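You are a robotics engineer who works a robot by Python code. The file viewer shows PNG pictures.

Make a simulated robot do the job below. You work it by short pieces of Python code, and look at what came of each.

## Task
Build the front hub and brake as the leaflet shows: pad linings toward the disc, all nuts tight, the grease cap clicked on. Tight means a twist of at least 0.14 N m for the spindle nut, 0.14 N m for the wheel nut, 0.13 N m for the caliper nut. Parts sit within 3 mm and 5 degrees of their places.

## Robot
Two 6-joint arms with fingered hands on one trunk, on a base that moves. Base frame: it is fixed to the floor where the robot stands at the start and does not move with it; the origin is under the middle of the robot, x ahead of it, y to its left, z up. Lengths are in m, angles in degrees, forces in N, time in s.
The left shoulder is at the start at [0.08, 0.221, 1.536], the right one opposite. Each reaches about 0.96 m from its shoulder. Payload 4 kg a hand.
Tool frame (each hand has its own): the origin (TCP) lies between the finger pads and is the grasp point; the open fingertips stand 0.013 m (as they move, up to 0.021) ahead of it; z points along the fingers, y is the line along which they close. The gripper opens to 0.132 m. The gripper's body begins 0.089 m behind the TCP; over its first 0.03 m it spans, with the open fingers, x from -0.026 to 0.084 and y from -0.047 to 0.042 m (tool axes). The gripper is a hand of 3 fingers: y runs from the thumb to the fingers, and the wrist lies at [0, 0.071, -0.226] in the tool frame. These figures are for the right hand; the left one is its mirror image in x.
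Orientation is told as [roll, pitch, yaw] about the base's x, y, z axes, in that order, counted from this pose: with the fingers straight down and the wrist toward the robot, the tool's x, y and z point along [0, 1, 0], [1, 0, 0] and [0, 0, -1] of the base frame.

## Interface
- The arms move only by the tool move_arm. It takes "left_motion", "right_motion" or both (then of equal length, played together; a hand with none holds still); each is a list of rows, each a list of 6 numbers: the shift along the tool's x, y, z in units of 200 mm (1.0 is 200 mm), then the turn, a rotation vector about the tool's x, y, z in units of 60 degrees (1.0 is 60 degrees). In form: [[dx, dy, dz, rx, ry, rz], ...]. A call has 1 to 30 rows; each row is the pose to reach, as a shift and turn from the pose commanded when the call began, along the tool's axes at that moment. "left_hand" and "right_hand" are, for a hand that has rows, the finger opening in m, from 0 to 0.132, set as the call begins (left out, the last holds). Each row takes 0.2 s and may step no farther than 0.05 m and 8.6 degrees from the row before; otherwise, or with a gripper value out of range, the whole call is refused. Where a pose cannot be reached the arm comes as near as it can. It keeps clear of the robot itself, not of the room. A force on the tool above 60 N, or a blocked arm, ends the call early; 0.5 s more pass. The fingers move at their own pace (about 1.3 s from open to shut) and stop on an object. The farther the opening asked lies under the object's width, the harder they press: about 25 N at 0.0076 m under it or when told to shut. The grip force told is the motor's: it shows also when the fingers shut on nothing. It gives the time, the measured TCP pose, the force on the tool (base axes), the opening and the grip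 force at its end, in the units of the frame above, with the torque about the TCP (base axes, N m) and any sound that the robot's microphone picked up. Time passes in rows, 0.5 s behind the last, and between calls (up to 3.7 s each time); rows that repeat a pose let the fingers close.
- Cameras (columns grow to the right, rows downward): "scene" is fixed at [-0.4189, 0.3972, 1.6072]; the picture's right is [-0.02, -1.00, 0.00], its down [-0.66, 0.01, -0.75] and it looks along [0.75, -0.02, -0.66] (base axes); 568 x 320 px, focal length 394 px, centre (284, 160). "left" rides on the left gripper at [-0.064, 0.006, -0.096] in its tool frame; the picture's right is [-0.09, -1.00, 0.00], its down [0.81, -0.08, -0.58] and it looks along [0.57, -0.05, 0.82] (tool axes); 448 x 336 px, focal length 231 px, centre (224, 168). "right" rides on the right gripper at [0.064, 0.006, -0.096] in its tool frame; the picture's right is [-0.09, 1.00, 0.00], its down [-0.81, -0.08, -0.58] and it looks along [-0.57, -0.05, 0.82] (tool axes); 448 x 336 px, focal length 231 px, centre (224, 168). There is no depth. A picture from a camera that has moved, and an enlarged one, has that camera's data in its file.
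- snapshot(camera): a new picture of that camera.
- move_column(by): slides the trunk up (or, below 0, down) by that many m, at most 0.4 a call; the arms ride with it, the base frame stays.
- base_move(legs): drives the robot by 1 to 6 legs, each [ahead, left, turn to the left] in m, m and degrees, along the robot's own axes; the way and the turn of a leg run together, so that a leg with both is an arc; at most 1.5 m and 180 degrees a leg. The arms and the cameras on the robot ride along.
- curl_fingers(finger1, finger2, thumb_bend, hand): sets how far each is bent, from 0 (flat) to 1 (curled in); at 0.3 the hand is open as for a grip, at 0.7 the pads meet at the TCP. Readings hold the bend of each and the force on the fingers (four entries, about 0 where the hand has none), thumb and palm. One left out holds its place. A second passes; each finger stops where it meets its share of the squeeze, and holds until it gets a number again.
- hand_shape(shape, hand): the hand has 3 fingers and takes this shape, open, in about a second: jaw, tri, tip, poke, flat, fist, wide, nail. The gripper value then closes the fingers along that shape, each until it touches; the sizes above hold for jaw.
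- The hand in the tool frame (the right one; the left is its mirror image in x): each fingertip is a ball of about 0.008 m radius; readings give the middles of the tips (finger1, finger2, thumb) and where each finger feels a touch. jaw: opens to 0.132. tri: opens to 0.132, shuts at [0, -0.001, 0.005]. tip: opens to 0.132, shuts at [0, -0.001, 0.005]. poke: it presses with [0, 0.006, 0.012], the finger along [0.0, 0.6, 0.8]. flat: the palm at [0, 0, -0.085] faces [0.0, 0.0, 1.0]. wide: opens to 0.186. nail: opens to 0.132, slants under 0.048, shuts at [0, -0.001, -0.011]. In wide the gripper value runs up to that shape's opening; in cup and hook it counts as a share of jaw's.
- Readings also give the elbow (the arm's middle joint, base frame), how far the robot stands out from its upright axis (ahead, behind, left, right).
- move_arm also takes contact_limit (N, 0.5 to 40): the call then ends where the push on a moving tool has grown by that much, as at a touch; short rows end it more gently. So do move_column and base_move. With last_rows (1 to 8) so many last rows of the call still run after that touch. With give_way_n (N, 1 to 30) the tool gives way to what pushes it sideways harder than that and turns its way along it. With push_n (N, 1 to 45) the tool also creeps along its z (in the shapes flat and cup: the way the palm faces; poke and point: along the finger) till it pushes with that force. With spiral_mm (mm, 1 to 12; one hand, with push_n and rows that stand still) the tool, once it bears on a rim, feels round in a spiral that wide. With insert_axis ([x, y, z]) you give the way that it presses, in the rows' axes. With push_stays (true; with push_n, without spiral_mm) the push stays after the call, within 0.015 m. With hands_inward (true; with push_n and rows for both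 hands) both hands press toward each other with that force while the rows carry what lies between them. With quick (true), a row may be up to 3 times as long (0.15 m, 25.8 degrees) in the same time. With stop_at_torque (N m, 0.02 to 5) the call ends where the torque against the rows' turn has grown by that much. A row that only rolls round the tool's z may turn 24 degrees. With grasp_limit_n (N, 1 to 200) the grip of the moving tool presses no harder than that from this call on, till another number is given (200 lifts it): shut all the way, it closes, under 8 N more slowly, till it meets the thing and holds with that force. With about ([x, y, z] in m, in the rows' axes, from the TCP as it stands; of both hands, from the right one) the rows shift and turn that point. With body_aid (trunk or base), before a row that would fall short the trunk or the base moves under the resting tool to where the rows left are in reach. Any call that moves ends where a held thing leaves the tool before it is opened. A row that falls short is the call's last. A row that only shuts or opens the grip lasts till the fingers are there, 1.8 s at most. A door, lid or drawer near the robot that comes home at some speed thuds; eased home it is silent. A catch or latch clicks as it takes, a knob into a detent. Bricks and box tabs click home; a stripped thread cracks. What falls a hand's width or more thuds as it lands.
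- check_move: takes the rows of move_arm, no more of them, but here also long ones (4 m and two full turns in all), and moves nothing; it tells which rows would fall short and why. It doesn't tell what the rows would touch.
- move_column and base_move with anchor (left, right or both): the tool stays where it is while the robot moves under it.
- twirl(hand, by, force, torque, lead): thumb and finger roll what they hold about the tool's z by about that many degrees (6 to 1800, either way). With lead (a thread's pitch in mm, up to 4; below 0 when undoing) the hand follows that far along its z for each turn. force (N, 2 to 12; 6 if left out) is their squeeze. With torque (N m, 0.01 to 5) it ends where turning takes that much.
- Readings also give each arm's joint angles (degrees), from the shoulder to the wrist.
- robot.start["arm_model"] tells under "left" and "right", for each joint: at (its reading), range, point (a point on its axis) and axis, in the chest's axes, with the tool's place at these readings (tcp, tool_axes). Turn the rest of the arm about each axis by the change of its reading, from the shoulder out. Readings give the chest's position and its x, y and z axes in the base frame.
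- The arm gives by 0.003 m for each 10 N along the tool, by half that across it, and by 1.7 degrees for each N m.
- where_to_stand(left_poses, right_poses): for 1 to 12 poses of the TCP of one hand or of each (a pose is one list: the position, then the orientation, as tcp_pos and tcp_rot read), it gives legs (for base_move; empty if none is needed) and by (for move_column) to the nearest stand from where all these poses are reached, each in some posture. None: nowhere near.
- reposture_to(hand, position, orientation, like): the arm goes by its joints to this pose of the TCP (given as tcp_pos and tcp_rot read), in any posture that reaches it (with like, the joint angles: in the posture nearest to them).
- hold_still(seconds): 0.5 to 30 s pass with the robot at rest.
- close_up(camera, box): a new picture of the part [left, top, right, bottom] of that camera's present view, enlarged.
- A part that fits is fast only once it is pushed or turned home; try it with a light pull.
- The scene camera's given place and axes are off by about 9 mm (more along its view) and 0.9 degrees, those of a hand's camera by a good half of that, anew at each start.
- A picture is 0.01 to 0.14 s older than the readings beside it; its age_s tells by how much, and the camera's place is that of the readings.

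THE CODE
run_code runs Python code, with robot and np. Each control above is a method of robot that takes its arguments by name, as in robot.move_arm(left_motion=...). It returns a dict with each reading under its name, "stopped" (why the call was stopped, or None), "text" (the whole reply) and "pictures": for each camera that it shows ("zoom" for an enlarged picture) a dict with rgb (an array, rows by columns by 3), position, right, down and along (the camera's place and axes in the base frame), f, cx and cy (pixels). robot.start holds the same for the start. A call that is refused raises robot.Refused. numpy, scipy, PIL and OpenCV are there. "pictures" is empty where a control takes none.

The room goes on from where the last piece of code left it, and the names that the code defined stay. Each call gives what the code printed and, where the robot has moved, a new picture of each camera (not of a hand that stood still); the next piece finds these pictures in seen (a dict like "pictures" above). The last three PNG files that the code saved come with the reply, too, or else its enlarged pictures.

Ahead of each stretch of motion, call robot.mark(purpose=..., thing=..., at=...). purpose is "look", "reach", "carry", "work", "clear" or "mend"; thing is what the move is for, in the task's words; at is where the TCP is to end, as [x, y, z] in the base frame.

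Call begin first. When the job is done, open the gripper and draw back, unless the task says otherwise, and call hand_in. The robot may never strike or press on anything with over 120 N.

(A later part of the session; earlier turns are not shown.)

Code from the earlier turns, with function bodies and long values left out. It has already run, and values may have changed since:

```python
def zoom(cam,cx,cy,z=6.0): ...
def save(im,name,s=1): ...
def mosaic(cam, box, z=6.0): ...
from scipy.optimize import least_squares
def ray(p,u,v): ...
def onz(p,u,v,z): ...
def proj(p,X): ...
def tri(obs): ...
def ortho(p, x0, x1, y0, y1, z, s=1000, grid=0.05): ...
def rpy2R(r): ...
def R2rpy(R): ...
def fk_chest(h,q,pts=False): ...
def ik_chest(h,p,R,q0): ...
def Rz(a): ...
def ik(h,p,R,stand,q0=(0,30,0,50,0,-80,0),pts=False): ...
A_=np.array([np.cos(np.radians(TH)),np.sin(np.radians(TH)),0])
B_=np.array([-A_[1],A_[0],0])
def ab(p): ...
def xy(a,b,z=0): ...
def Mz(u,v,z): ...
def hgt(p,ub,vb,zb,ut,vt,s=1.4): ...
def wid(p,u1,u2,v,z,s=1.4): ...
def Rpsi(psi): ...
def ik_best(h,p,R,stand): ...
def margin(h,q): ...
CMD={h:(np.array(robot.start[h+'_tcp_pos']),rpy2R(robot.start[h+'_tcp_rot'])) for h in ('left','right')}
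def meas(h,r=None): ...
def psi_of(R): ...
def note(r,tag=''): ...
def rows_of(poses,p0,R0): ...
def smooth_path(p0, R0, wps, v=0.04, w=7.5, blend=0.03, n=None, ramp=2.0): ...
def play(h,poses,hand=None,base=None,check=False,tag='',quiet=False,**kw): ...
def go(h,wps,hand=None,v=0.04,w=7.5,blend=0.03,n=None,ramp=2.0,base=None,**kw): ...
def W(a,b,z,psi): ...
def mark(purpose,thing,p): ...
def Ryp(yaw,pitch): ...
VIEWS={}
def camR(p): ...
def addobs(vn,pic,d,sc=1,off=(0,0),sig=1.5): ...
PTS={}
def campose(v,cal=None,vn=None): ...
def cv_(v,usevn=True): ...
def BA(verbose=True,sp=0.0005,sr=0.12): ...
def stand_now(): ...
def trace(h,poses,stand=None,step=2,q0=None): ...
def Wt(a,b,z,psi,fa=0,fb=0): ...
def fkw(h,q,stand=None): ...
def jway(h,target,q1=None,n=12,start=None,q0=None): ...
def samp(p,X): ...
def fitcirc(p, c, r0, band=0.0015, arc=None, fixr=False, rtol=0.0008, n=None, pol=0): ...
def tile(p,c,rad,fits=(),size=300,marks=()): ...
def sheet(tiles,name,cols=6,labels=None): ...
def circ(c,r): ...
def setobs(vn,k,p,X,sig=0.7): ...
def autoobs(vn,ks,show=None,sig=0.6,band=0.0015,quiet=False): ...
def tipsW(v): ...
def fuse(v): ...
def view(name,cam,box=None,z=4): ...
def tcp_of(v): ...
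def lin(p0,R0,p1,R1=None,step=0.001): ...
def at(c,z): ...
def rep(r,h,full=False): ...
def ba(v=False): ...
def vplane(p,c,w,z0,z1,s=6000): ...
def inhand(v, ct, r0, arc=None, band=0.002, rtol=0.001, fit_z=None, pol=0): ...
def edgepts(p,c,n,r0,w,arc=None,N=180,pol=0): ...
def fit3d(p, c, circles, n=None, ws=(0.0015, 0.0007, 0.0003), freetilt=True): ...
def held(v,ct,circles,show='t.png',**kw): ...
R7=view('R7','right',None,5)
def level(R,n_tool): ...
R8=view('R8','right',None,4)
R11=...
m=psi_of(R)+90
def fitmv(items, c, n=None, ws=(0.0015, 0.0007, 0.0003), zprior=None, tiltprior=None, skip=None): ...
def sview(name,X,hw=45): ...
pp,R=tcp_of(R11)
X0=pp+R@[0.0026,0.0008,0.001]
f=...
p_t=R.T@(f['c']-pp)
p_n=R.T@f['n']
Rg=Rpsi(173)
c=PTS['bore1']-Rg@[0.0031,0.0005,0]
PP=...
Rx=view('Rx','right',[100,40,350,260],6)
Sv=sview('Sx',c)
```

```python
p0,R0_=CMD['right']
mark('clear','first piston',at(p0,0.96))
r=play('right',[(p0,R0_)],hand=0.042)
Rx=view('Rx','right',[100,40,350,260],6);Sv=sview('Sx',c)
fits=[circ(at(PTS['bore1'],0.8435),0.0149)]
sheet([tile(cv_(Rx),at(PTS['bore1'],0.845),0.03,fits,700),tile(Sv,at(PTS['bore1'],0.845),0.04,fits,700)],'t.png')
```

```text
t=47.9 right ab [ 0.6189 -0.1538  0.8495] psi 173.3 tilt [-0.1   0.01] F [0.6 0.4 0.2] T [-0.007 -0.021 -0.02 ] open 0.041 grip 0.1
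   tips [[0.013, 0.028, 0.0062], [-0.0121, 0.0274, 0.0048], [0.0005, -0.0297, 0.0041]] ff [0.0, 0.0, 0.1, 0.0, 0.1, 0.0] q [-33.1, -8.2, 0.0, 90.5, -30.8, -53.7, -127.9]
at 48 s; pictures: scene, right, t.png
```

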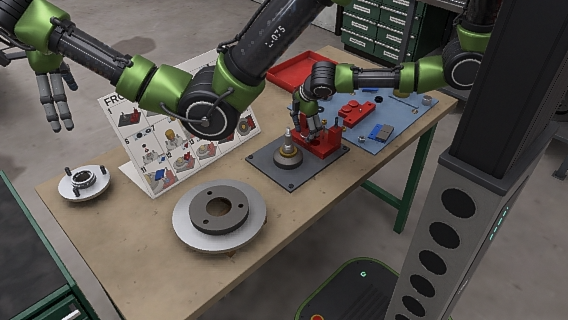

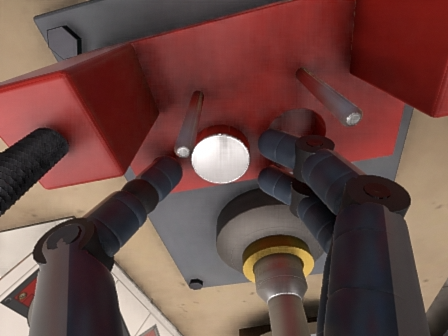

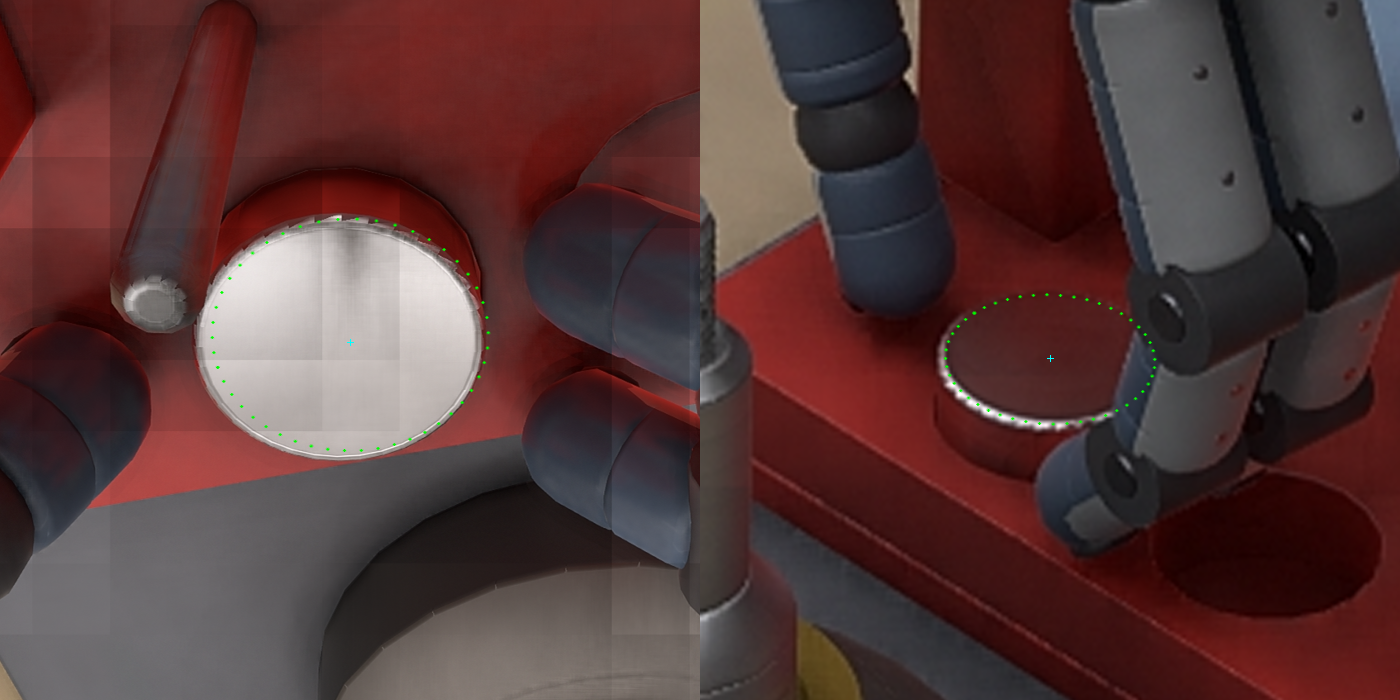

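```python
def rise(h,z,thing,hand=None,still=0,v=0.04,**kw):
    p0,R0_=CMD[h];mark('clear',thing,at(p0,z))
    return play(h,[(p0,R0_)]*still+smooth_path(p0,R0_,[(at(p0,z),R0_)],v=v,ramp=1.2),hand=hand,**kw)
def safe_go(h,wps,**kw):
    k2={k:kw.pop(k) for k in ('v','w','blend','ramp') if k in kw}
    PP=smooth_path(*CMD[h],wps,**k2);rows=rows_of(PP,*CMD[h]);t=robot.check_move(**{h+'_motion':rows})['text']
    if 'every row' not in t: print(t);trace(h,PP);raise RuntimeError('not in reach')
    return play(h,PP,**kw)
rise('right',0.955,'first piston',quiet=True)
mark('reach','second piston',at(PTS['p2'],0.835))
r=safe_go('right',[W(0.58,-0.27,0.958,145),W(0.48,-0.58,0.915,92),W(0.463,-0.639,0.872,82)],hand=0.046,blend=0.03)
R12=view('R12','right',None,5);save(R12,'r.png',0.7)
```

```text
right hand would fall short: row 10, 11, 12, 13, 14, 15, 16 (row 10: the arm would meet the robot's body; short by 0.022 m and 4.0 degrees; another posture of the arm reaches the last pose; with body_aid the robot looks for a place from which the rows are in reach)
right fingertips at the last pose, as now bent (base frame): [[0.748, -0.129, 0.865], [0.768, -0.115, 0.866], [0.792, -0.17, 0.867]]
1 [ 0.6152 -0.1622  0.9552] psi 171 [ -32.  -10.    0.  110.  -27.  -70. -136.] m 36 
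3 [ 0.5978 -0.2156  0.9566] psi 158 [ -27.  -15.    0.  114.  -30.  -73. -129.] m 33 
5 [ 0.5771 -0.2789  0.9562] psi 144 [ -19.  -20.    0.  118.  -33.  -75. -123.] m 29 
7 [ 0.5533 -0.3527  0.9465] psi 131 [  -5.  -24.    0.  119.  -33.  -72. -122.] m 28 
9 [ 0.5293 -0.4272  0.9362] psi 118 [  12.  -25.    0.  118.  -32.  -68. -125.] m 29 
11 [ 0.5053 -0.5017  0.9259] psi 105 [  29.  -22.    0.  115.  -30.  -66. -128.] m 32 
13 [ 0.4817 -0.5752  0.9126] psi 93 [  43.  -17.    0.  108.  -30.  -64. -129.] m 39 
15 [ 0.4652 -0.6312  0.8777] psi 83 [  51.  -10.    0.   97.  -32.  -60. -125.] m 47 
16 [ 0.463 -0.639  0.872] psi 82 [  52.   -9.    0.   95.  -32.  -60. -124.] m 48 
Traceback (most recent call last):
  File "code43", line 12, in <module>
    r=safe_go('right',[W(0.58,-0.27,0.958,145),W(0.48,-0.58,0.915,92),W(0.463,-0.639,0.872,82)],hand=0.046,blend=0.03)
  File "code43", line 8, in safe_go
    if 'every row' not in t: print(t);trace(h,PP);raise RuntimeError('not in reach')
                                                  ^^^^^^^^^^^^^^^^^^^^^^^^^^^^^^^^^^
RuntimeError: not in reach
at 49 s; pictures: scene, right
```

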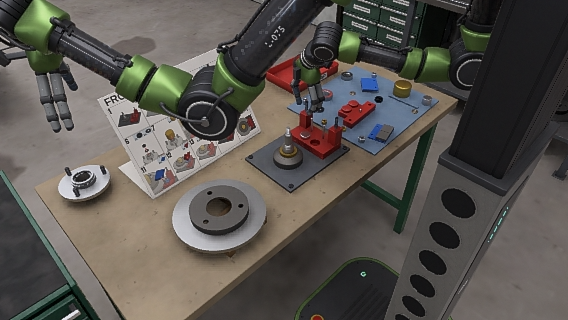

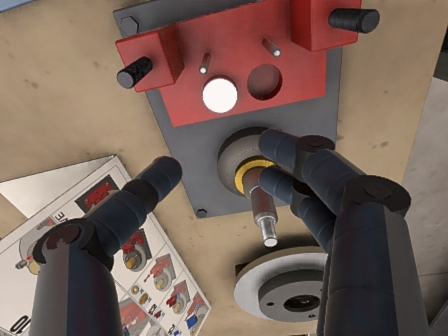

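```python
def chk(h,wps,base=None,**k2):
    b=base or CMD[h];PP=smooth_path(*b,wps,**k2);t=robot.check_move(**{h+'_motion':rows_of(PP,*CMD[h])})['text'].split('\n')[0];print(len(PP),t[:260]);return 'every row' in t
for ps in (82,65,50):
    chk('right',[W(0.61,-0.28,0.958,140),W(0.58,-0.48,0.93,105),W(0.50,-0.62,0.895,ps+6),W(0.463,-0.639,0.868,ps),W(0.463,-0.639,0.835,ps)],blend=0.03)
```

```text
18 every row is in reach
19 every row is in reach
21 every row is in reach
at 49 s; pictures: scene
```

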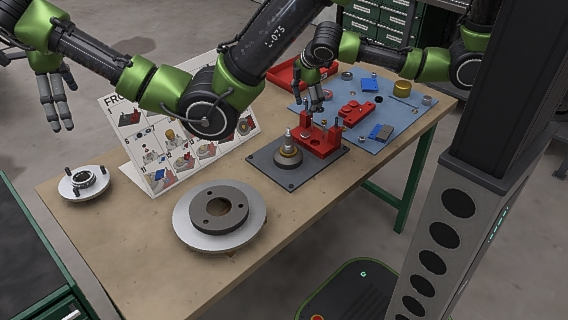

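```python
r=safe_go('right',[W(0.61,-0.28,0.958,140),W(0.58,-0.48,0.93,105),W(0.50,-0.62,0.895,86),W(0.463,-0.639,0.868,80)],hand=0.046,blend=0.03)
R12=view('R12','right',None,5);save(R12,'r.png',0.7)
```

```text
t=53.2 right ab [ 0.4613 -0.6378  0.8669] psi 80.1 tilt [-0.05  0.31] F [-0.4 -0.2  0.7] T [-0.014 -0.     0.   ] open 0.0448 grip 0.0
   tips [[0.0114, 0.0298, 0.0059], [-0.012, 0.0304, 0.0045], [0.0005, -0.0317, 0.0043]] ff [0.1, 0.0, 0.0, 0.0, 0.1, 0.1] q [52.5, -9.3, 0.0, 94.5, -32.7, -60.3, -122.6]
at 53 s; pictures: scene, right, r.png
```

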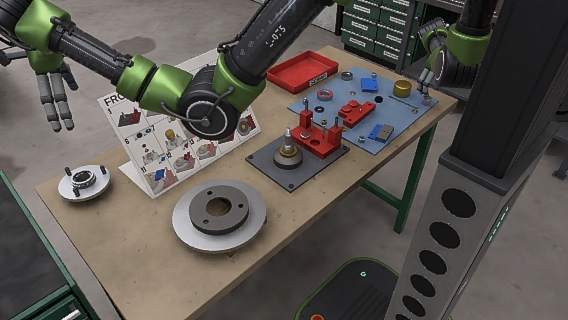

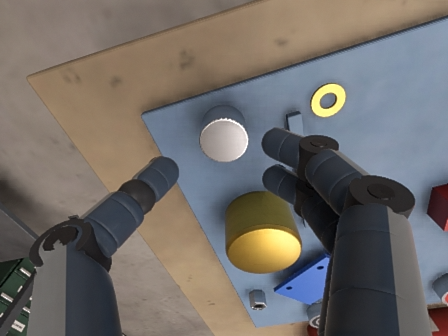

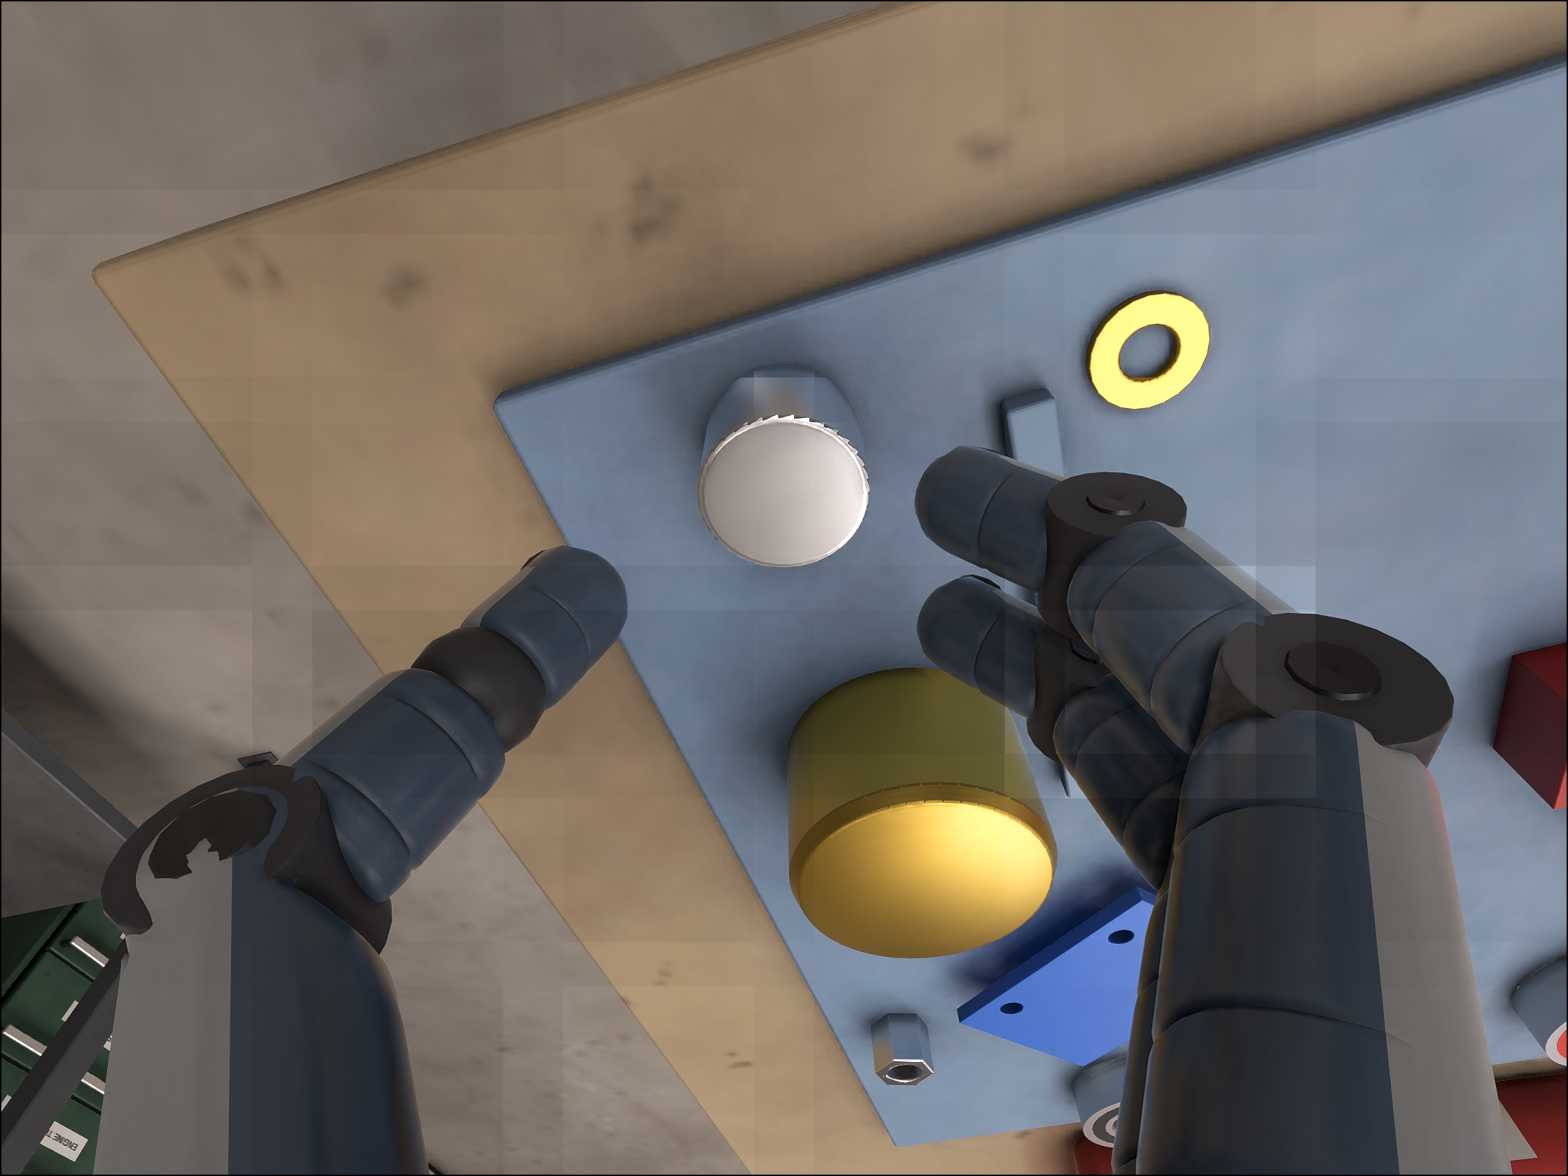

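```python
autoobs('R12',['gw2','padB1','padB2'],band=0.002)
addobs('R12',R12,dict(wn3=(903,1072)),0.7,sig=1.5)
p=cv_(R12);f=fitcirc(p,PTS['p2'],0.0149,0.002,rtol=0.0003);print(ab(f['c']),f['r'],f['rms'],f['frac']);setobs('R12','p2',p,f['c'],1.5)
sd=ba();print(ab(PTS['p2']))
CMD['right']=tcp_of(R12)
Rg=Rpsi(80);c=PTS['p2']-Rg@[0.0,0.002,0]
r=go('right',[(at(c,0.86),Rg),(at(c,0.835),Rg)],v=0.02,blend=0.005,quiet=True)
p0,R0_=CMD['right']
r=play('right',[(p0,R0_)]*2,hand=0.0,grasp_limit_n=10)
Rg=Rpsi(122);c=PTS['bore2']-Rg@[0.001,0.001,0]
if 0.018<r['right_opening']<0.032:
    mark('carry','second piston',at(c,0.849))
    r=safe_go('right',[(at(p0,0.885),R0_),W(0.50,-0.62,0.92,84),W(0.58,-0.48,0.95,98),W(0.60,-0.28,0.972,116),(at(c,0.972),Rg),(at(c,0.905),Rg)],blend=0.02)
    R13=view('R13','right',None,5);save(R13,'r.png',0.7)
```

```text
R12 gw2 [-0.16  1.21  0.  ] 11.34 1.0 0.32 
R12 padB1 [-0.22  0.54  0.  ] 3.72 1.0 0.32 
R12 padB2 [-0.06  0.63  0.  ] 3.79 1.0 0.29 
[ 0.4629 -0.6346  0.8326] 0.015177366518026106 0.8612692570947706 0.7944444444444444
chi2 86.2 dof 232
scene [ 4.57 -0.04 -9.23 -0.68 -0.34 -0.16] +- [1.45 1.55 1.46 0.06 0.07 0.06]
left [ 1.9   1.84 -2.21  0.07 -0.    0.01] +- [0.58 0.85 1.02 0.06 0.07 0.06]
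right [ 1.77 -5.77 -6.21 -0.1   0.12  0.28] +- [0.29 0.78 1.02 0.05 0.06 0.04]
[ 0.4624 -0.6349  0.8339]
t=55.8 right ab [ 0.4627 -0.6391  0.8361] psi 79.7 tilt [ 0.2  -0.04] F [-0.   0.4  0.5] T [0.028 0.015 0.   ] open 0.0237 grip 7.0
   tips [[0.0117, 0.0199, 0.0056], [-0.0118, 0.0198, 0.0046], [-0.0002, -0.0211, 0.0037]] ff [3.9, 2.7, 0.0, 0.1, 6.5, 0.0] q [52.4, -8.2, 0.0, 88.0, -34.9, -55.7, -118.2]
   >> right_touch: [[0.0089, 0.0135, 0.0062], [-0.0092, 0.0138, 0.0048], [-0.0004, -0.0153, 0.0047]]
t=60.1 right ab [ 0.5779 -0.1611  0.9024] psi 121.7 tilt [-0.15 -0.33] F [-0.   0.4  0. ] T [-0.015  0.014  0.03 ] open 0.0231 grip 10.0
   tips [[0.0122, 0.0198, 0.0045], [-0.0118, 0.0198, 0.0046], [-0.0002, -0.0211, 0.0037]] ff [5.1, 5.3, 0.0, 0.1, 9.7, 0.1] q [-40.4, -6.2, 0.0, 97.5, -40.0, -96.6, -84.3]
   >> right_touch: [[0.0079, 0.0148, 0.0051], [-0.0092, 0.0153, 0.0055], [-0.0005, -0.0137, 0.0045]]
at 60 s; pictures: scene, right, r.png
```

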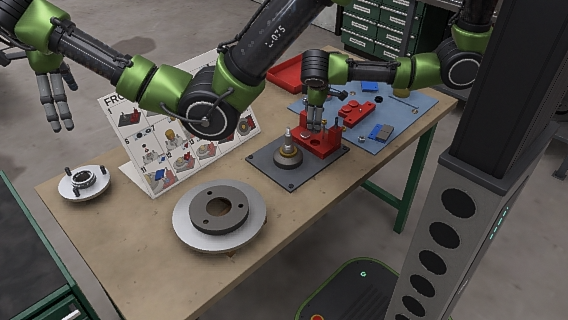

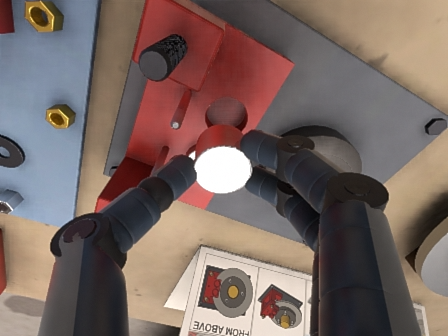

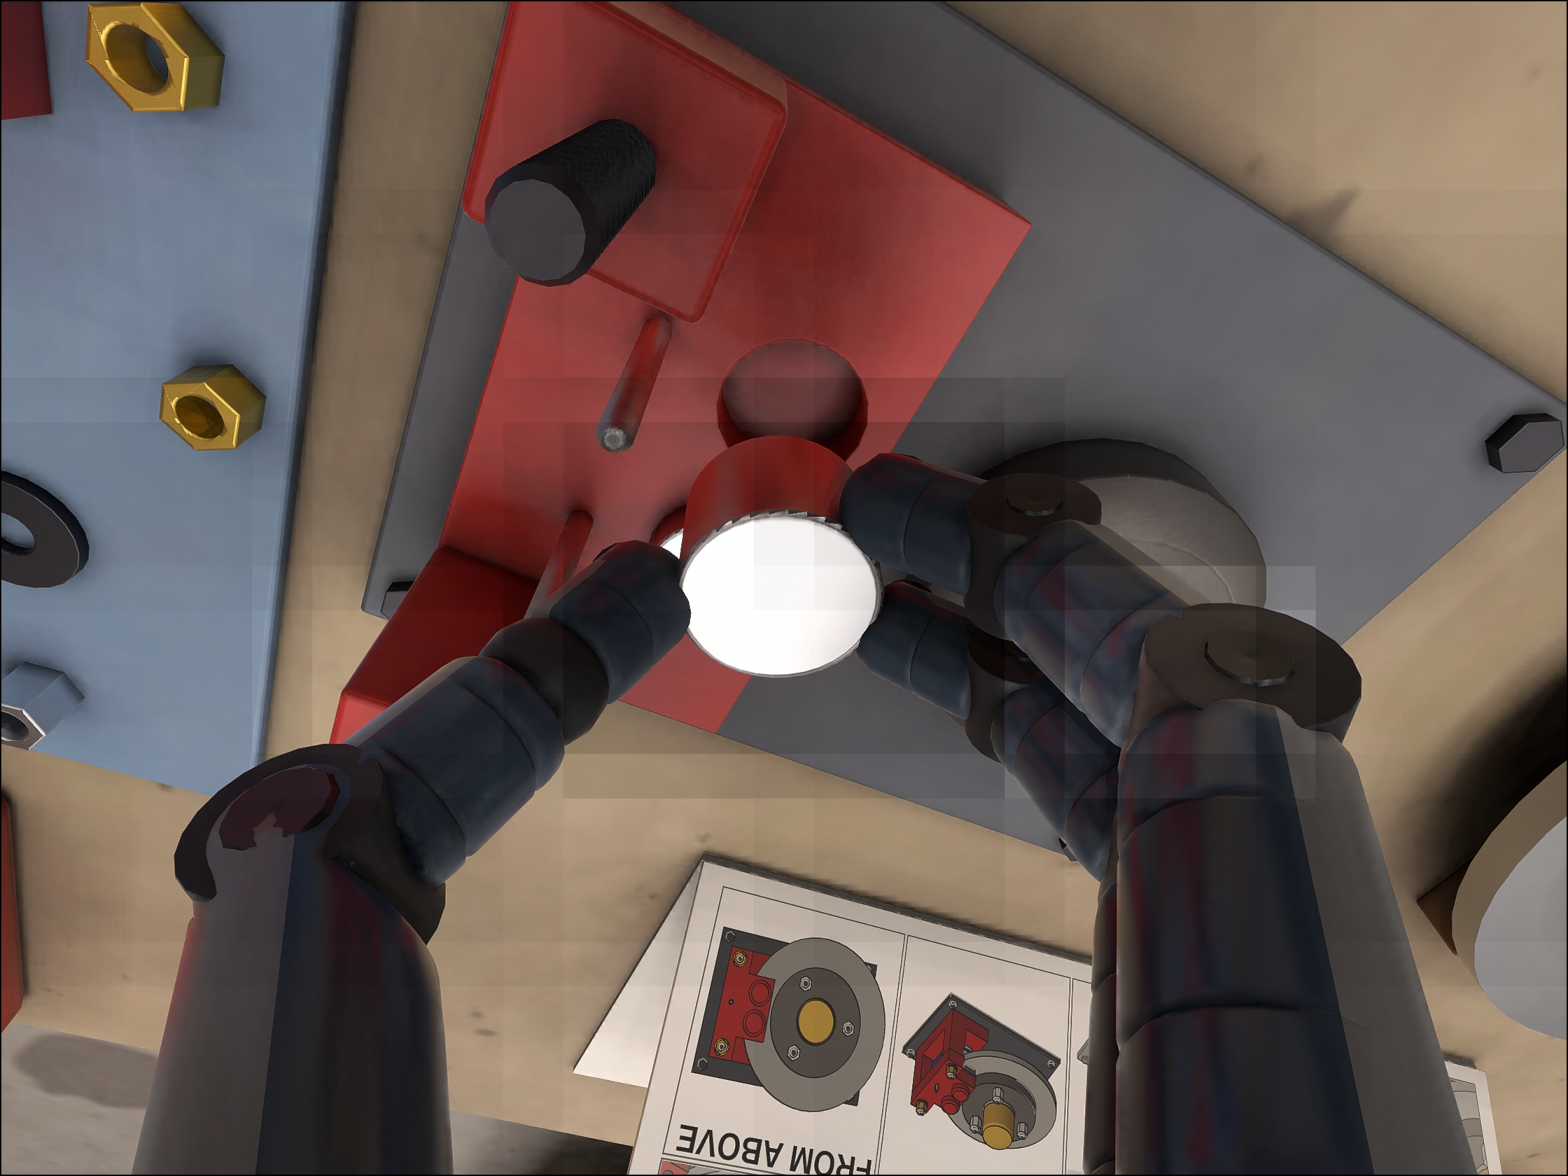

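```python
addobs('R13',R13,dict(pin2=(614,439),stud2=(535,230),gn1=(197,417),gn2=(135,57),boltB=(1530,445)),0.7,sig=1.5)
autoobs('R13',['stud2'],band=0.002)
p=cv_(R13);f=fitcirc(p,PTS['bore2'],0.0164,0.002,arc='near',fixr=True);print(ab(f['c']-PTS['bore2'])*1000,f['rms'],f['frac']);setobs('R13','bore2',p,f['c'],1)
sd=ba()
c=cv_(R13);pp,R=tcp_of(R13);m=psi_of(R)+90
X0=pp+R@[0.001,0.001,0.001];Sv=sview('Sx',X0)
f=fitmv([(c,0.01488,0,[(m+180,60),(m+70,15),(m-60,15)],-1),(c,0.0159,-0.0245,(m,50),0)],X0,zprior=(X0[2],0.0005),tiltprior=(-R[:,2],1.0))
p_t=R.T@(f['c']-pp);p_n=R.T@f['n'];print(p_t*1000,p_n*57.3,f['inl'],ab(pp))
sheet([tile(c,f['c'],0.025,f['fits'],700),tile(Sv,f['c'],0.035,f['fits'],700)],'t.png')
```

```text
R13 stud2 [ 0.01 -0.91  0.  ] 4.01 0.94 0.4 
[-0.0088 -0.2804  0.    ] 0.8887490252125543 0.9722222222222222
chi2 92.3 dof 244
scene [ 4.94 -0.29 -9.41 -0.69 -0.35 -0.17] +- [1.44 1.54 1.44 0.06 0.07 0.06]
left [ 1.95  1.9  -2.25  0.06 -0.01  0.  ] +- [0.57 0.84 1.01 0.06 0.07 0.06]
right [ 1.79 -5.78 -6.2  -0.12  0.12  0.27] +- [0.28 0.77 1.01 0.05 0.05 0.04]
[0.1947 1.1462 1.3991] [  0.4563   0.1522 -57.298 ] 0.8746177370030581 [ 0.5783 -0.1602  0.9024]
at 60 s; pictures: t.png
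```

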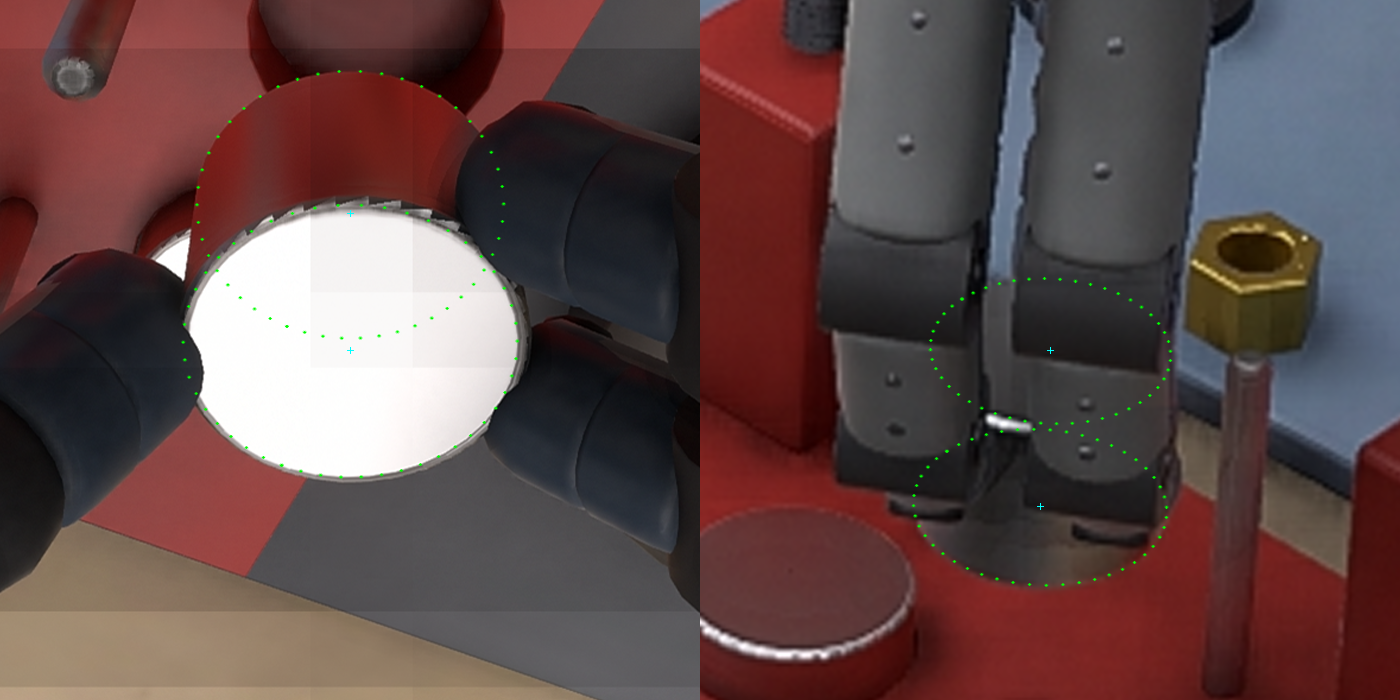

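```python
CMD['right']=tcp_of(R13)
Rg=Rpsi(122);c=PTS['bore2']-Rg@[0.0002,0.0011,0]
PP=smooth_path(*CMD['right'],[(at(c,0.893),Rg),(at(c,0.864),Rg)],v=0.01,ramp=1,blend=0.004)+lin(at(c,0.864),Rg,at(c,0.8497),step=0.0016)
r=play('right',PP,contact_limit=4)
if not r['stopped']:
    p0,R0_=CMD['right'];mark('clear','second piston',at(p0,0.955))
    r=play('right',[(p0,R0_)],hand=0.036)
Rx=view('Rx','right',[100,40,350,260],6);Sv=sview('Sx',c)
fits=[circ(at(PTS['bore2'],0.8435),0.0149)]
sheet([tile(cv_(Rx),at(PTS['bore2'],0.845),0.04,fits,700),tile(Sv,at(PTS['bore2'],0.845),0.04,fits,700)],'t.png')
```

```text
t=63.9 right ab [ 0.5756 -0.158   0.8514] psi 121.8 tilt [ 0.19 -0.12] F [-1.6 -2.7  0.4] T [-0.043  0.013 -0.03 ] open 0.023 grip 10.0
   tips [[0.0118, 0.0188, 0.0054], [-0.0118, 0.0198, 0.0046], [-0.0002, -0.0211, 0.0037]] ff [5.4, 4.9, 0.1, 0.0, 10.5, 0.0] q [-40.9, -5.1, 0.0, 87.6, -39.6, -90.0, -78.1]
   >> right_touch: [[0.0076, 0.0156, 0.0063], [-0.0092, 0.0144, 0.0053], [-0.0001, -0.015, 0.0041]]
t=65.2 right ab [ 0.5764 -0.157   0.85  ] psi 121.8 tilt [0.22 0.02] F [1.  0.7 0. ] T [-0.     0.014  0.   ] open 0.0354 grip 0.1
   tips [[0.012, 0.0256, 0.0061], [-0.0118, 0.0257, 0.0052], [-0.0002, -0.0274, 0.0039]] ff [0.0, 0.1, 0.1, 0.0, 0.0, 0.1] q [-40.9, -5.0, 0.0, 87.6, -39.6, -89.9, -78.0]
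at 65 s; pictures: scene, right, t.png
```

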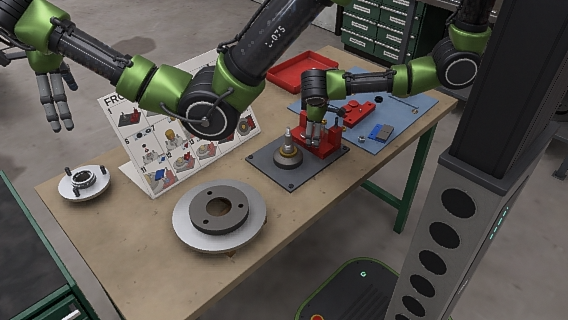

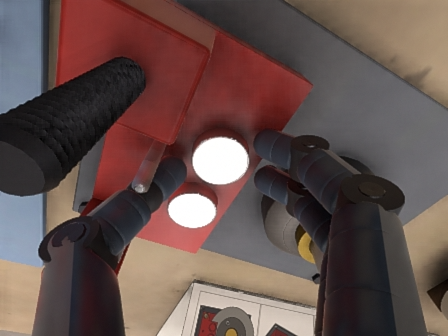

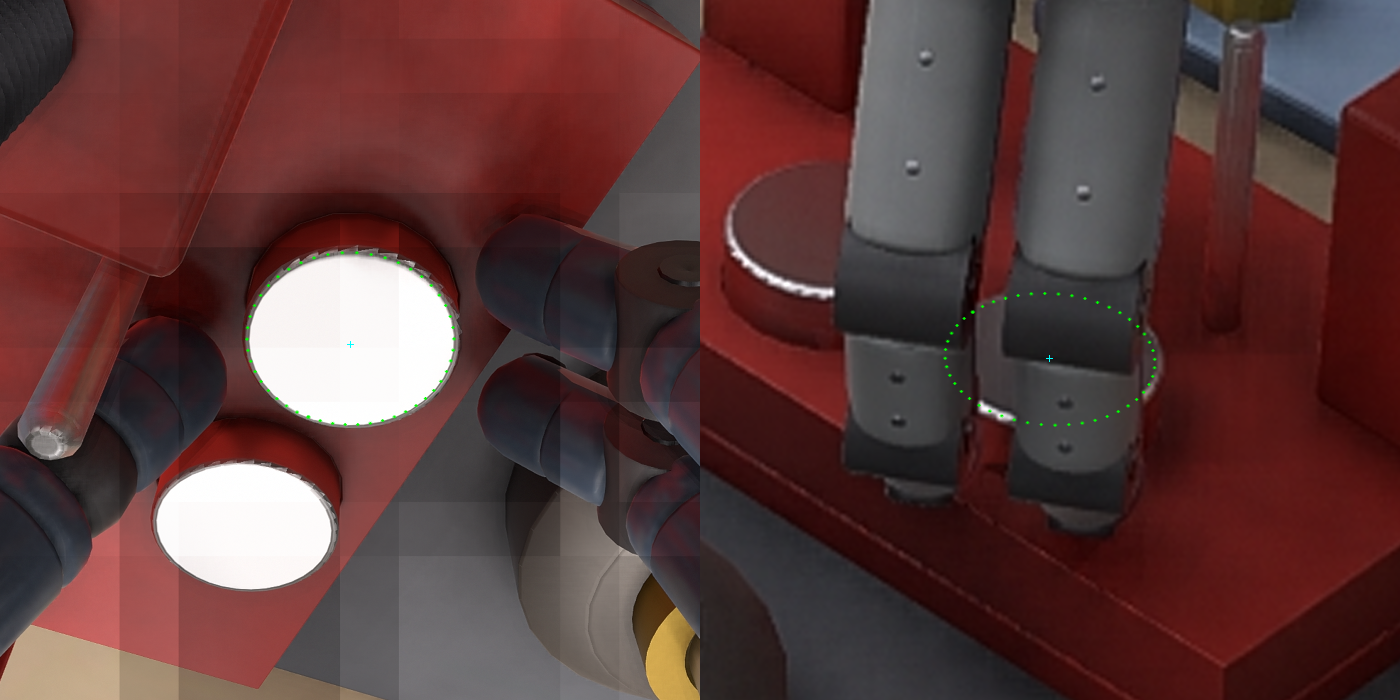

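```python
rise('right',0.955,'second piston',quiet=True)
mark('reach','inner bearing',at(PTS['rb'],0.824))
r=safe_go('right',[W(0.64,-0.25,0.958,121),W(0.735,-0.385,0.91,120),W(0.751,-0.406,0.862,120)],hand=0.072,blend=0.03)
R14=view('R14','right',None,4);save(R14,'r.png',0.6)
autoobs('R14',['rb'],band=0.002)
```

```text
t=69.3 right ab [ 0.7509 -0.404   0.8633] psi 119.9 tilt [ 0.36 -0.02] F [-0.6 -0.5  0.4] T [ 0.021 -0.007 -0.02 ] open 0.0715 grip 0.1
   tips [[0.0107, 0.0428, 0.0054], [-0.0124, 0.0436, 0.005], [-0.0005, -0.0446, 0.0038]] ff [0.0, 0.0, 0.1, 0.0, 0.2, 0.0] q [3.2, 9.4, 0.0, 73.1, -37.0, -63.0, -111.4]
R14 rb [-0.81 -0.59  0.  ] 25.23 1.0 0.15
at 69 s; pictures: scene, right, r.png
```

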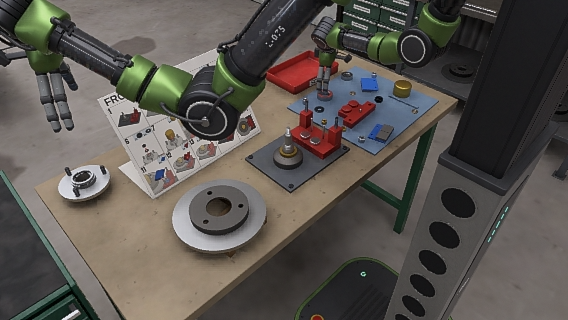

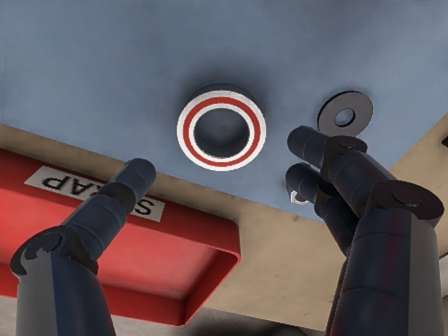

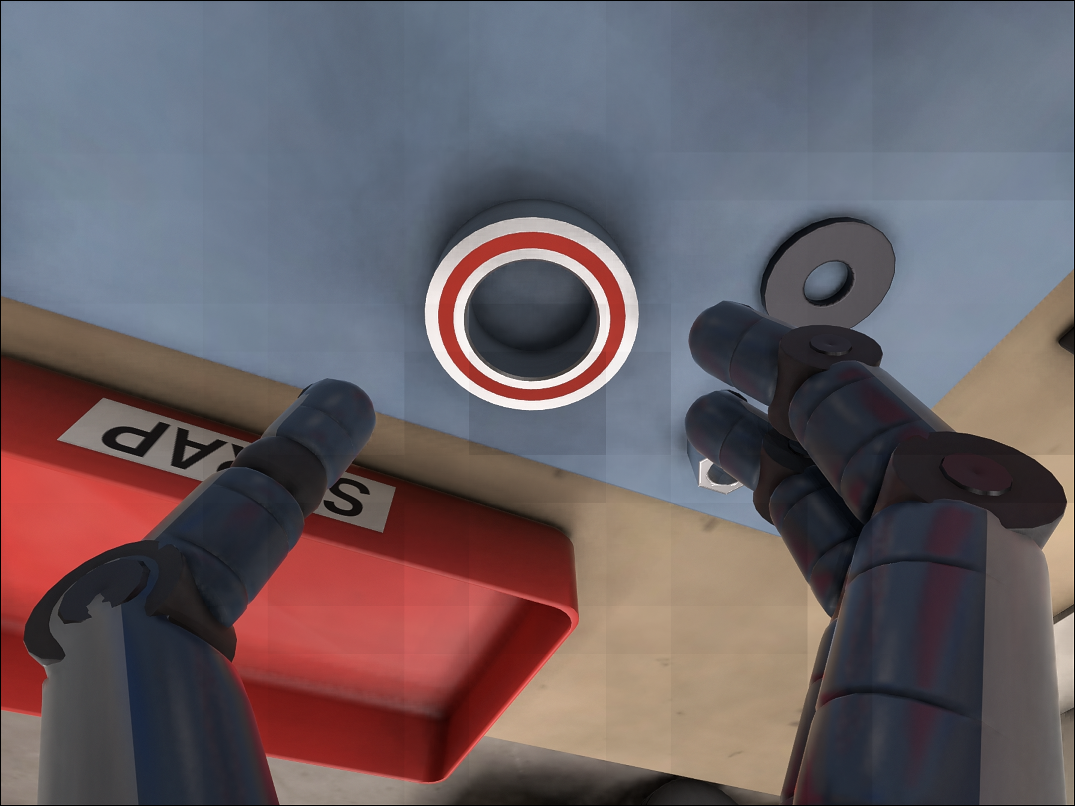

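```python
addobs('R14',R14,dict(bw=(829,282)),0.6,sig=2);sd=ba()
p=cv_(R14);RB=[fitcirc(p,PTS['rb'],r_,0.0003,rtol=0.001)['r'] for r_ in (0.0288,0.0254,0.0212,0.0186)];print(RB,ab(PTS['rb']))
CMD['right']=tcp_of(R14)
Rg=Rpsi(120);c=PTS['rb']-Rg@[0.0,0.0015,0]
r=go('right',[(at(c,0.855),Rg),(at(c,0.8245),Rg)],v=0.02,blend=0.005,quiet=True)
p0,R0_=CMD['right']
r=play('right',[(p0,R0_)]*2,hand=0.0,grasp_limit_n=14)
Rg=Rpsi(160);c=PTS['sp']-Rg@[0.0005,0.0015,0]
if 0.045<r['right_opening']<0.06:
    mark('carry','inner bearing',at(c,0.866))
    r=safe_go('right',[(at(p0,0.88),R0_),W(0.72,-0.32,0.955,128),W(0.65,-0.18,0.972,146),(at(c,0.972),Rg),(at(c,0.925),Rg)],blend=0.02,v=0.035)
    R15=view('R15','right',None,5);save(R15,'r.png',0.7)
```

```text
chi2 96.1 dof 248
scene [ 4.6  -0.38 -9.29 -0.69 -0.34 -0.17] +- [1.43 1.54 1.44 0.06 0.06 0.06]
left [ 1.98  1.89 -2.26  0.07 -0.01  0.01] +- [0.57 0.84 1.01 0.06 0.07 0.06]
right [ 1.83 -5.68 -6.21 -0.11  0.11  0.27] +- [0.27 0.76 1.01 0.05 0.05 0.04]
[np.float64(0.028879012584786076), np.float64(0.025295898758887308), np.float64(0.021236040057688085), np.float64(0.018426847780834418)] [ 0.7489 -0.4045  0.8252]
t=72.2 right ab [ 0.7499 -0.4051  0.8248] psi 119.9 tilt [-0.08  0.53] F [-0.8 -0.2 -0.2] T [ 0.006  0.036 -0.02 ] open 0.0508 grip 13.8
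   tips [[0.0115, 0.0332, 0.0051], [-0.0124, 0.034, 0.0048], [-0.0003, -0.0332, 0.0037]] ff [6.6, 6.5, 0.1, 0.0, 13.1, 0.1] q [3.6, 11.5, 0.0, 63.6, -39.0, -57.2, -106.9]
   >> right_touch: [[0.0096, 0.028, 0.0044], [-0.0097, 0.0275, 0.0063], [0.0, -0.0267, 0.0045]]
t=76.2 right ab [ 0.5946 -0.0608  0.9262] psi 160.1 tilt [-0.22 -0.03] F [ 1.3  0.3 -2.3] T [-0.007  0.007  0.01 ] open 0.0505 grip 13.6
   tips [[0.0115, 0.0332, 0.0051], [-0.0126, 0.0328, 0.0046], [-0.0003, -0.0332, 0.0037]] ff [6.8, 6.9, 0.0, 0.0, 12.9, 0.0] q [-48.8, -1.0, 0.0, 96.1, -37.3, -80.6, -109.8]
   >> right_touch: [[0.0096, 0.0284, 0.0045], [-0.0092, 0.0282, 0.0052], [0.0003, -0.0265, 0.004]]
at 76 s; pictures: scene, right, r.png
```

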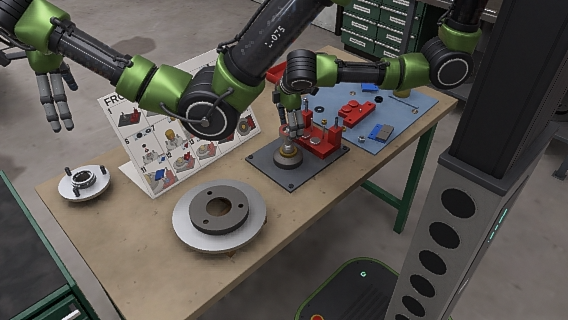

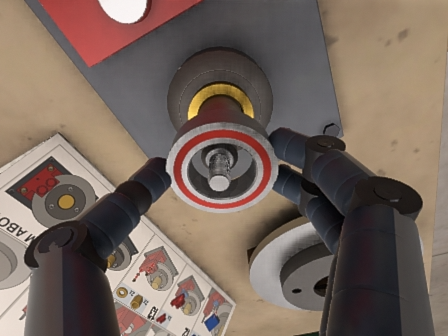

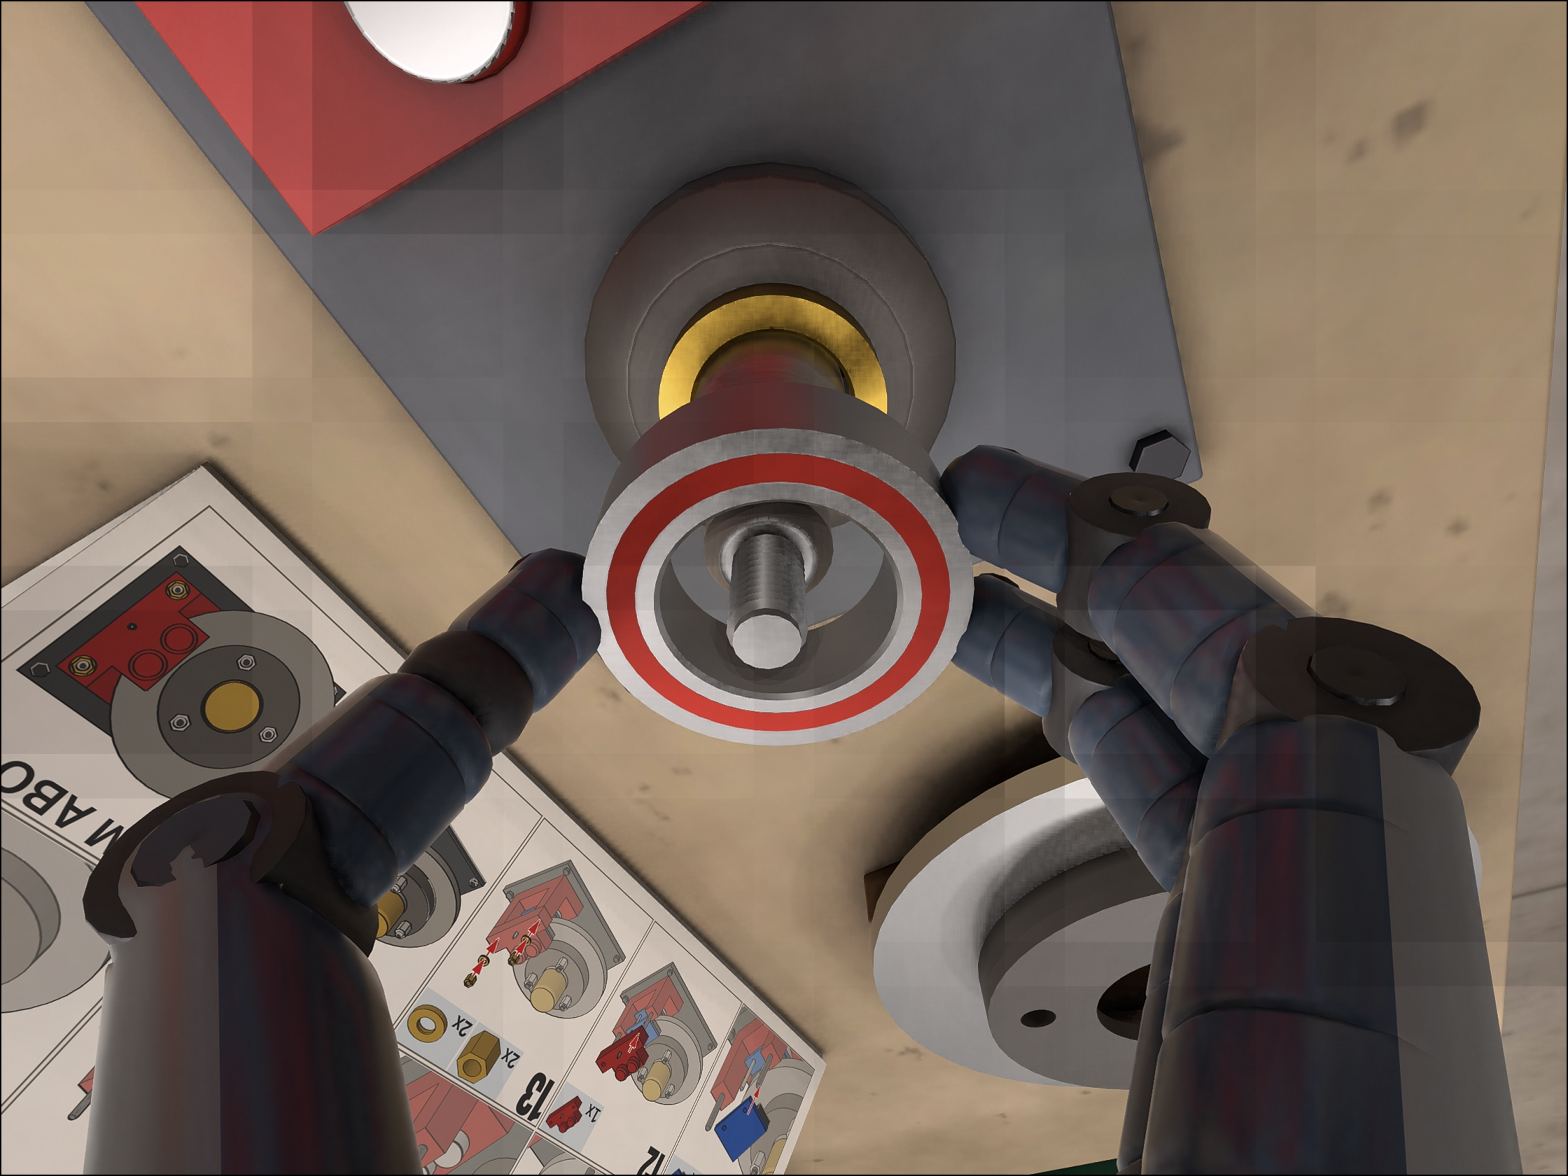

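```python
addobs('R7',R7,dict(calc1=(369,228),leafc=(232,492)),0.8,sig=1.5);addobs('R8',R8,dict(calc1=(257,119),leafc=(169,267)),0.6,sig=1.2)
addobs('R11',R11,dict(calc1=(581,556),leafc=(349,647)),0.7,sig=1.5);addobs('R13',R13,dict(calc1=(717,734),leafc=(704,862)),0.7,sig=1.5)
addobs('R15',R15,dict(calc1=(315,235),leafc=(204,465),dh1=(1038,1018),boltB=(1164,456)),0.7,sig=1.5)
autoobs('R15',['sp'],band=0.002);sd=ba()
t_,n_,f=held(R15,(0.001,0.0015,-0.001),[(RB[1],0,None),(RB[2],0,None)],show=None)
pp,R=tcp_of(R15);print(ab(pp),ab(f['c']-PTS['sp'])*1000,ab(f['n'])*57.3)
if f['inl']>0.85 and np.linalg.norm(n_[:2])<0.05:
    CMD['right']=(pp,R);Rg=level(R,n_);c=PTS['sp']-Rg@t_
    PP=smooth_path(pp,R,[(at(c,0.91),Rg),(at(c,0.886),Rg)],v=0.01,ramp=1,blend=0.004)+lin(at(c,0.886),Rg,at(c,0.861),step=0.0018)
    r=play('right',PP,contact_limit=6)
    Sv=sview('Sx',c);save(tile(Sv,at(PTS['sp'],0.86),0.06,[circ(at(PTS['sp'],0.866),RB[1])],700),'t.png')
```

```text
R15 sp [ 0.47 -0.05  0.  ] 4.97 0.98 0.34 
chi2 113.3 dof 268
scene [ 4.64 -0.48 -9.17 -0.7  -0.34 -0.17] +- [1.42 1.52 1.43 0.06 0.06 0.05]
left [ 2.03  1.91 -2.2   0.07 -0.02  0.01] +- [0.56 0.84 1.   0.06 0.07 0.06]
right [ 1.89 -5.7  -6.12 -0.1   0.1   0.27] +- [0.26 0.76 1.01 0.05 0.05 0.04]
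in hand mm [ 0.37  1.44 -1.24] tilt deg [-0.1   0.94] inliers 0.98
[ 0.5952 -0.0604  0.9263] [-2.1695 -0.5972 -6.0365] [-0.6668  0.4684 57.2942]
t=81.2 right ab [ 0.5977 -0.0604  0.8671] psi 160.0 tilt [-0.53  0.3 ] F [-1.3 -0.8 -0.1] T [-0.054 -0.086  0.01 ] open 0.0499 grip 14.0
   tips [[0.0115, 0.0332, 0.0051], [-0.0126, 0.0328, 0.0046], [-0.0003, -0.0332, 0.0037]] ff [8.0, 7.4, 0.1, 0.1, 13.0, 0.0] q [-48.3, 0.4, 0.0, 84.5, -38.2, -72.3, -103.9]
   >> right_touch: [[0.0096, 0.028, 0.0042], [-0.0085, 0.0281, 0.0051], [0.0011, -0.0268, 0.0037]]
   >> stopped in row 20 (right hand): the force on the tool changed by as much as was asked; the commanded pose now lies on the row's line, as far along as the tool got
at 81 s; pictures: scene, right, t.png
```

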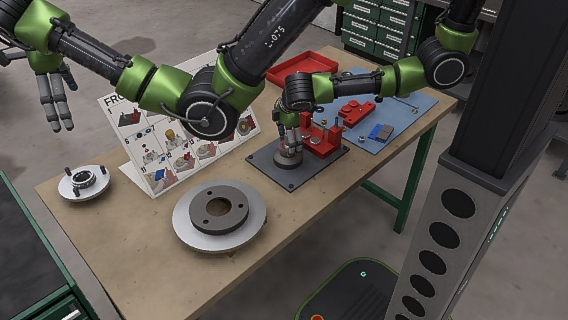

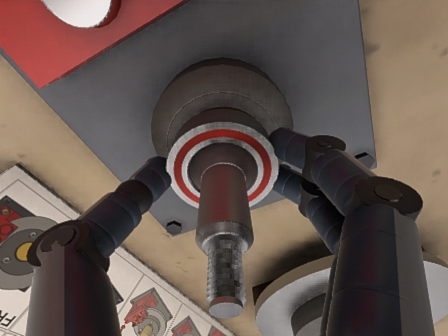

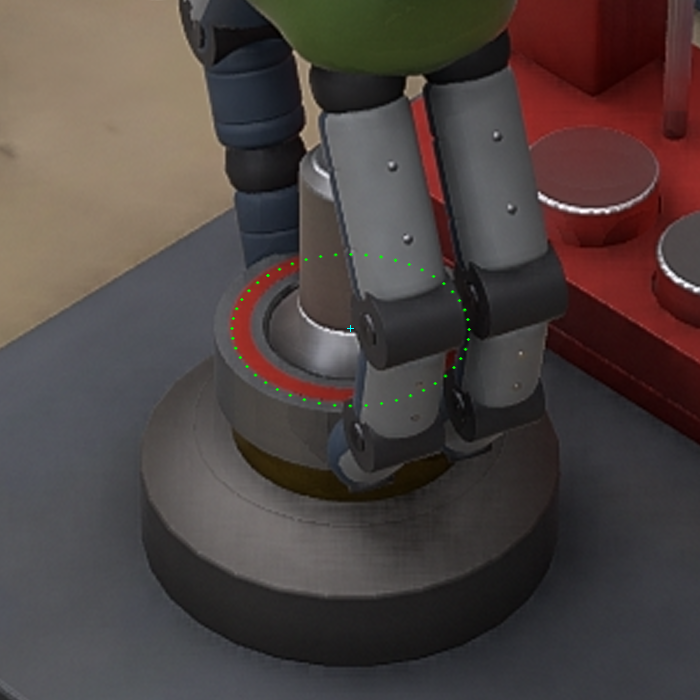

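```python
rise('right',0.97,'inner bearing',hand=0.066,still=1,quiet=True)
Sv=sview('Sx',PTS['sp']-[0,0,0.06])
f=fitcirc(Sv,at(PTS['sp'],0.867),RB[1],0.001,arc='near',fixr=True);print('bearing',ab(f['c']-at(PTS['sp'],0.867))*1000)
Sh=cv_(view('Sh','scene',[45,150,125,215],6));Lh=cv_(view('Lh','left',[240,0,390,70],6))
print(ab(PTS['hs2']))
save(Sh,'sh.png',2.5);save(Lh,'lh.png',1.3)
```

```text
bearing [ 0.2993 -0.0284  0.    ]
[0.9067 0.3749 0.8582]
at 84 s; pictures: scene, right, sh.png, lh.png
```

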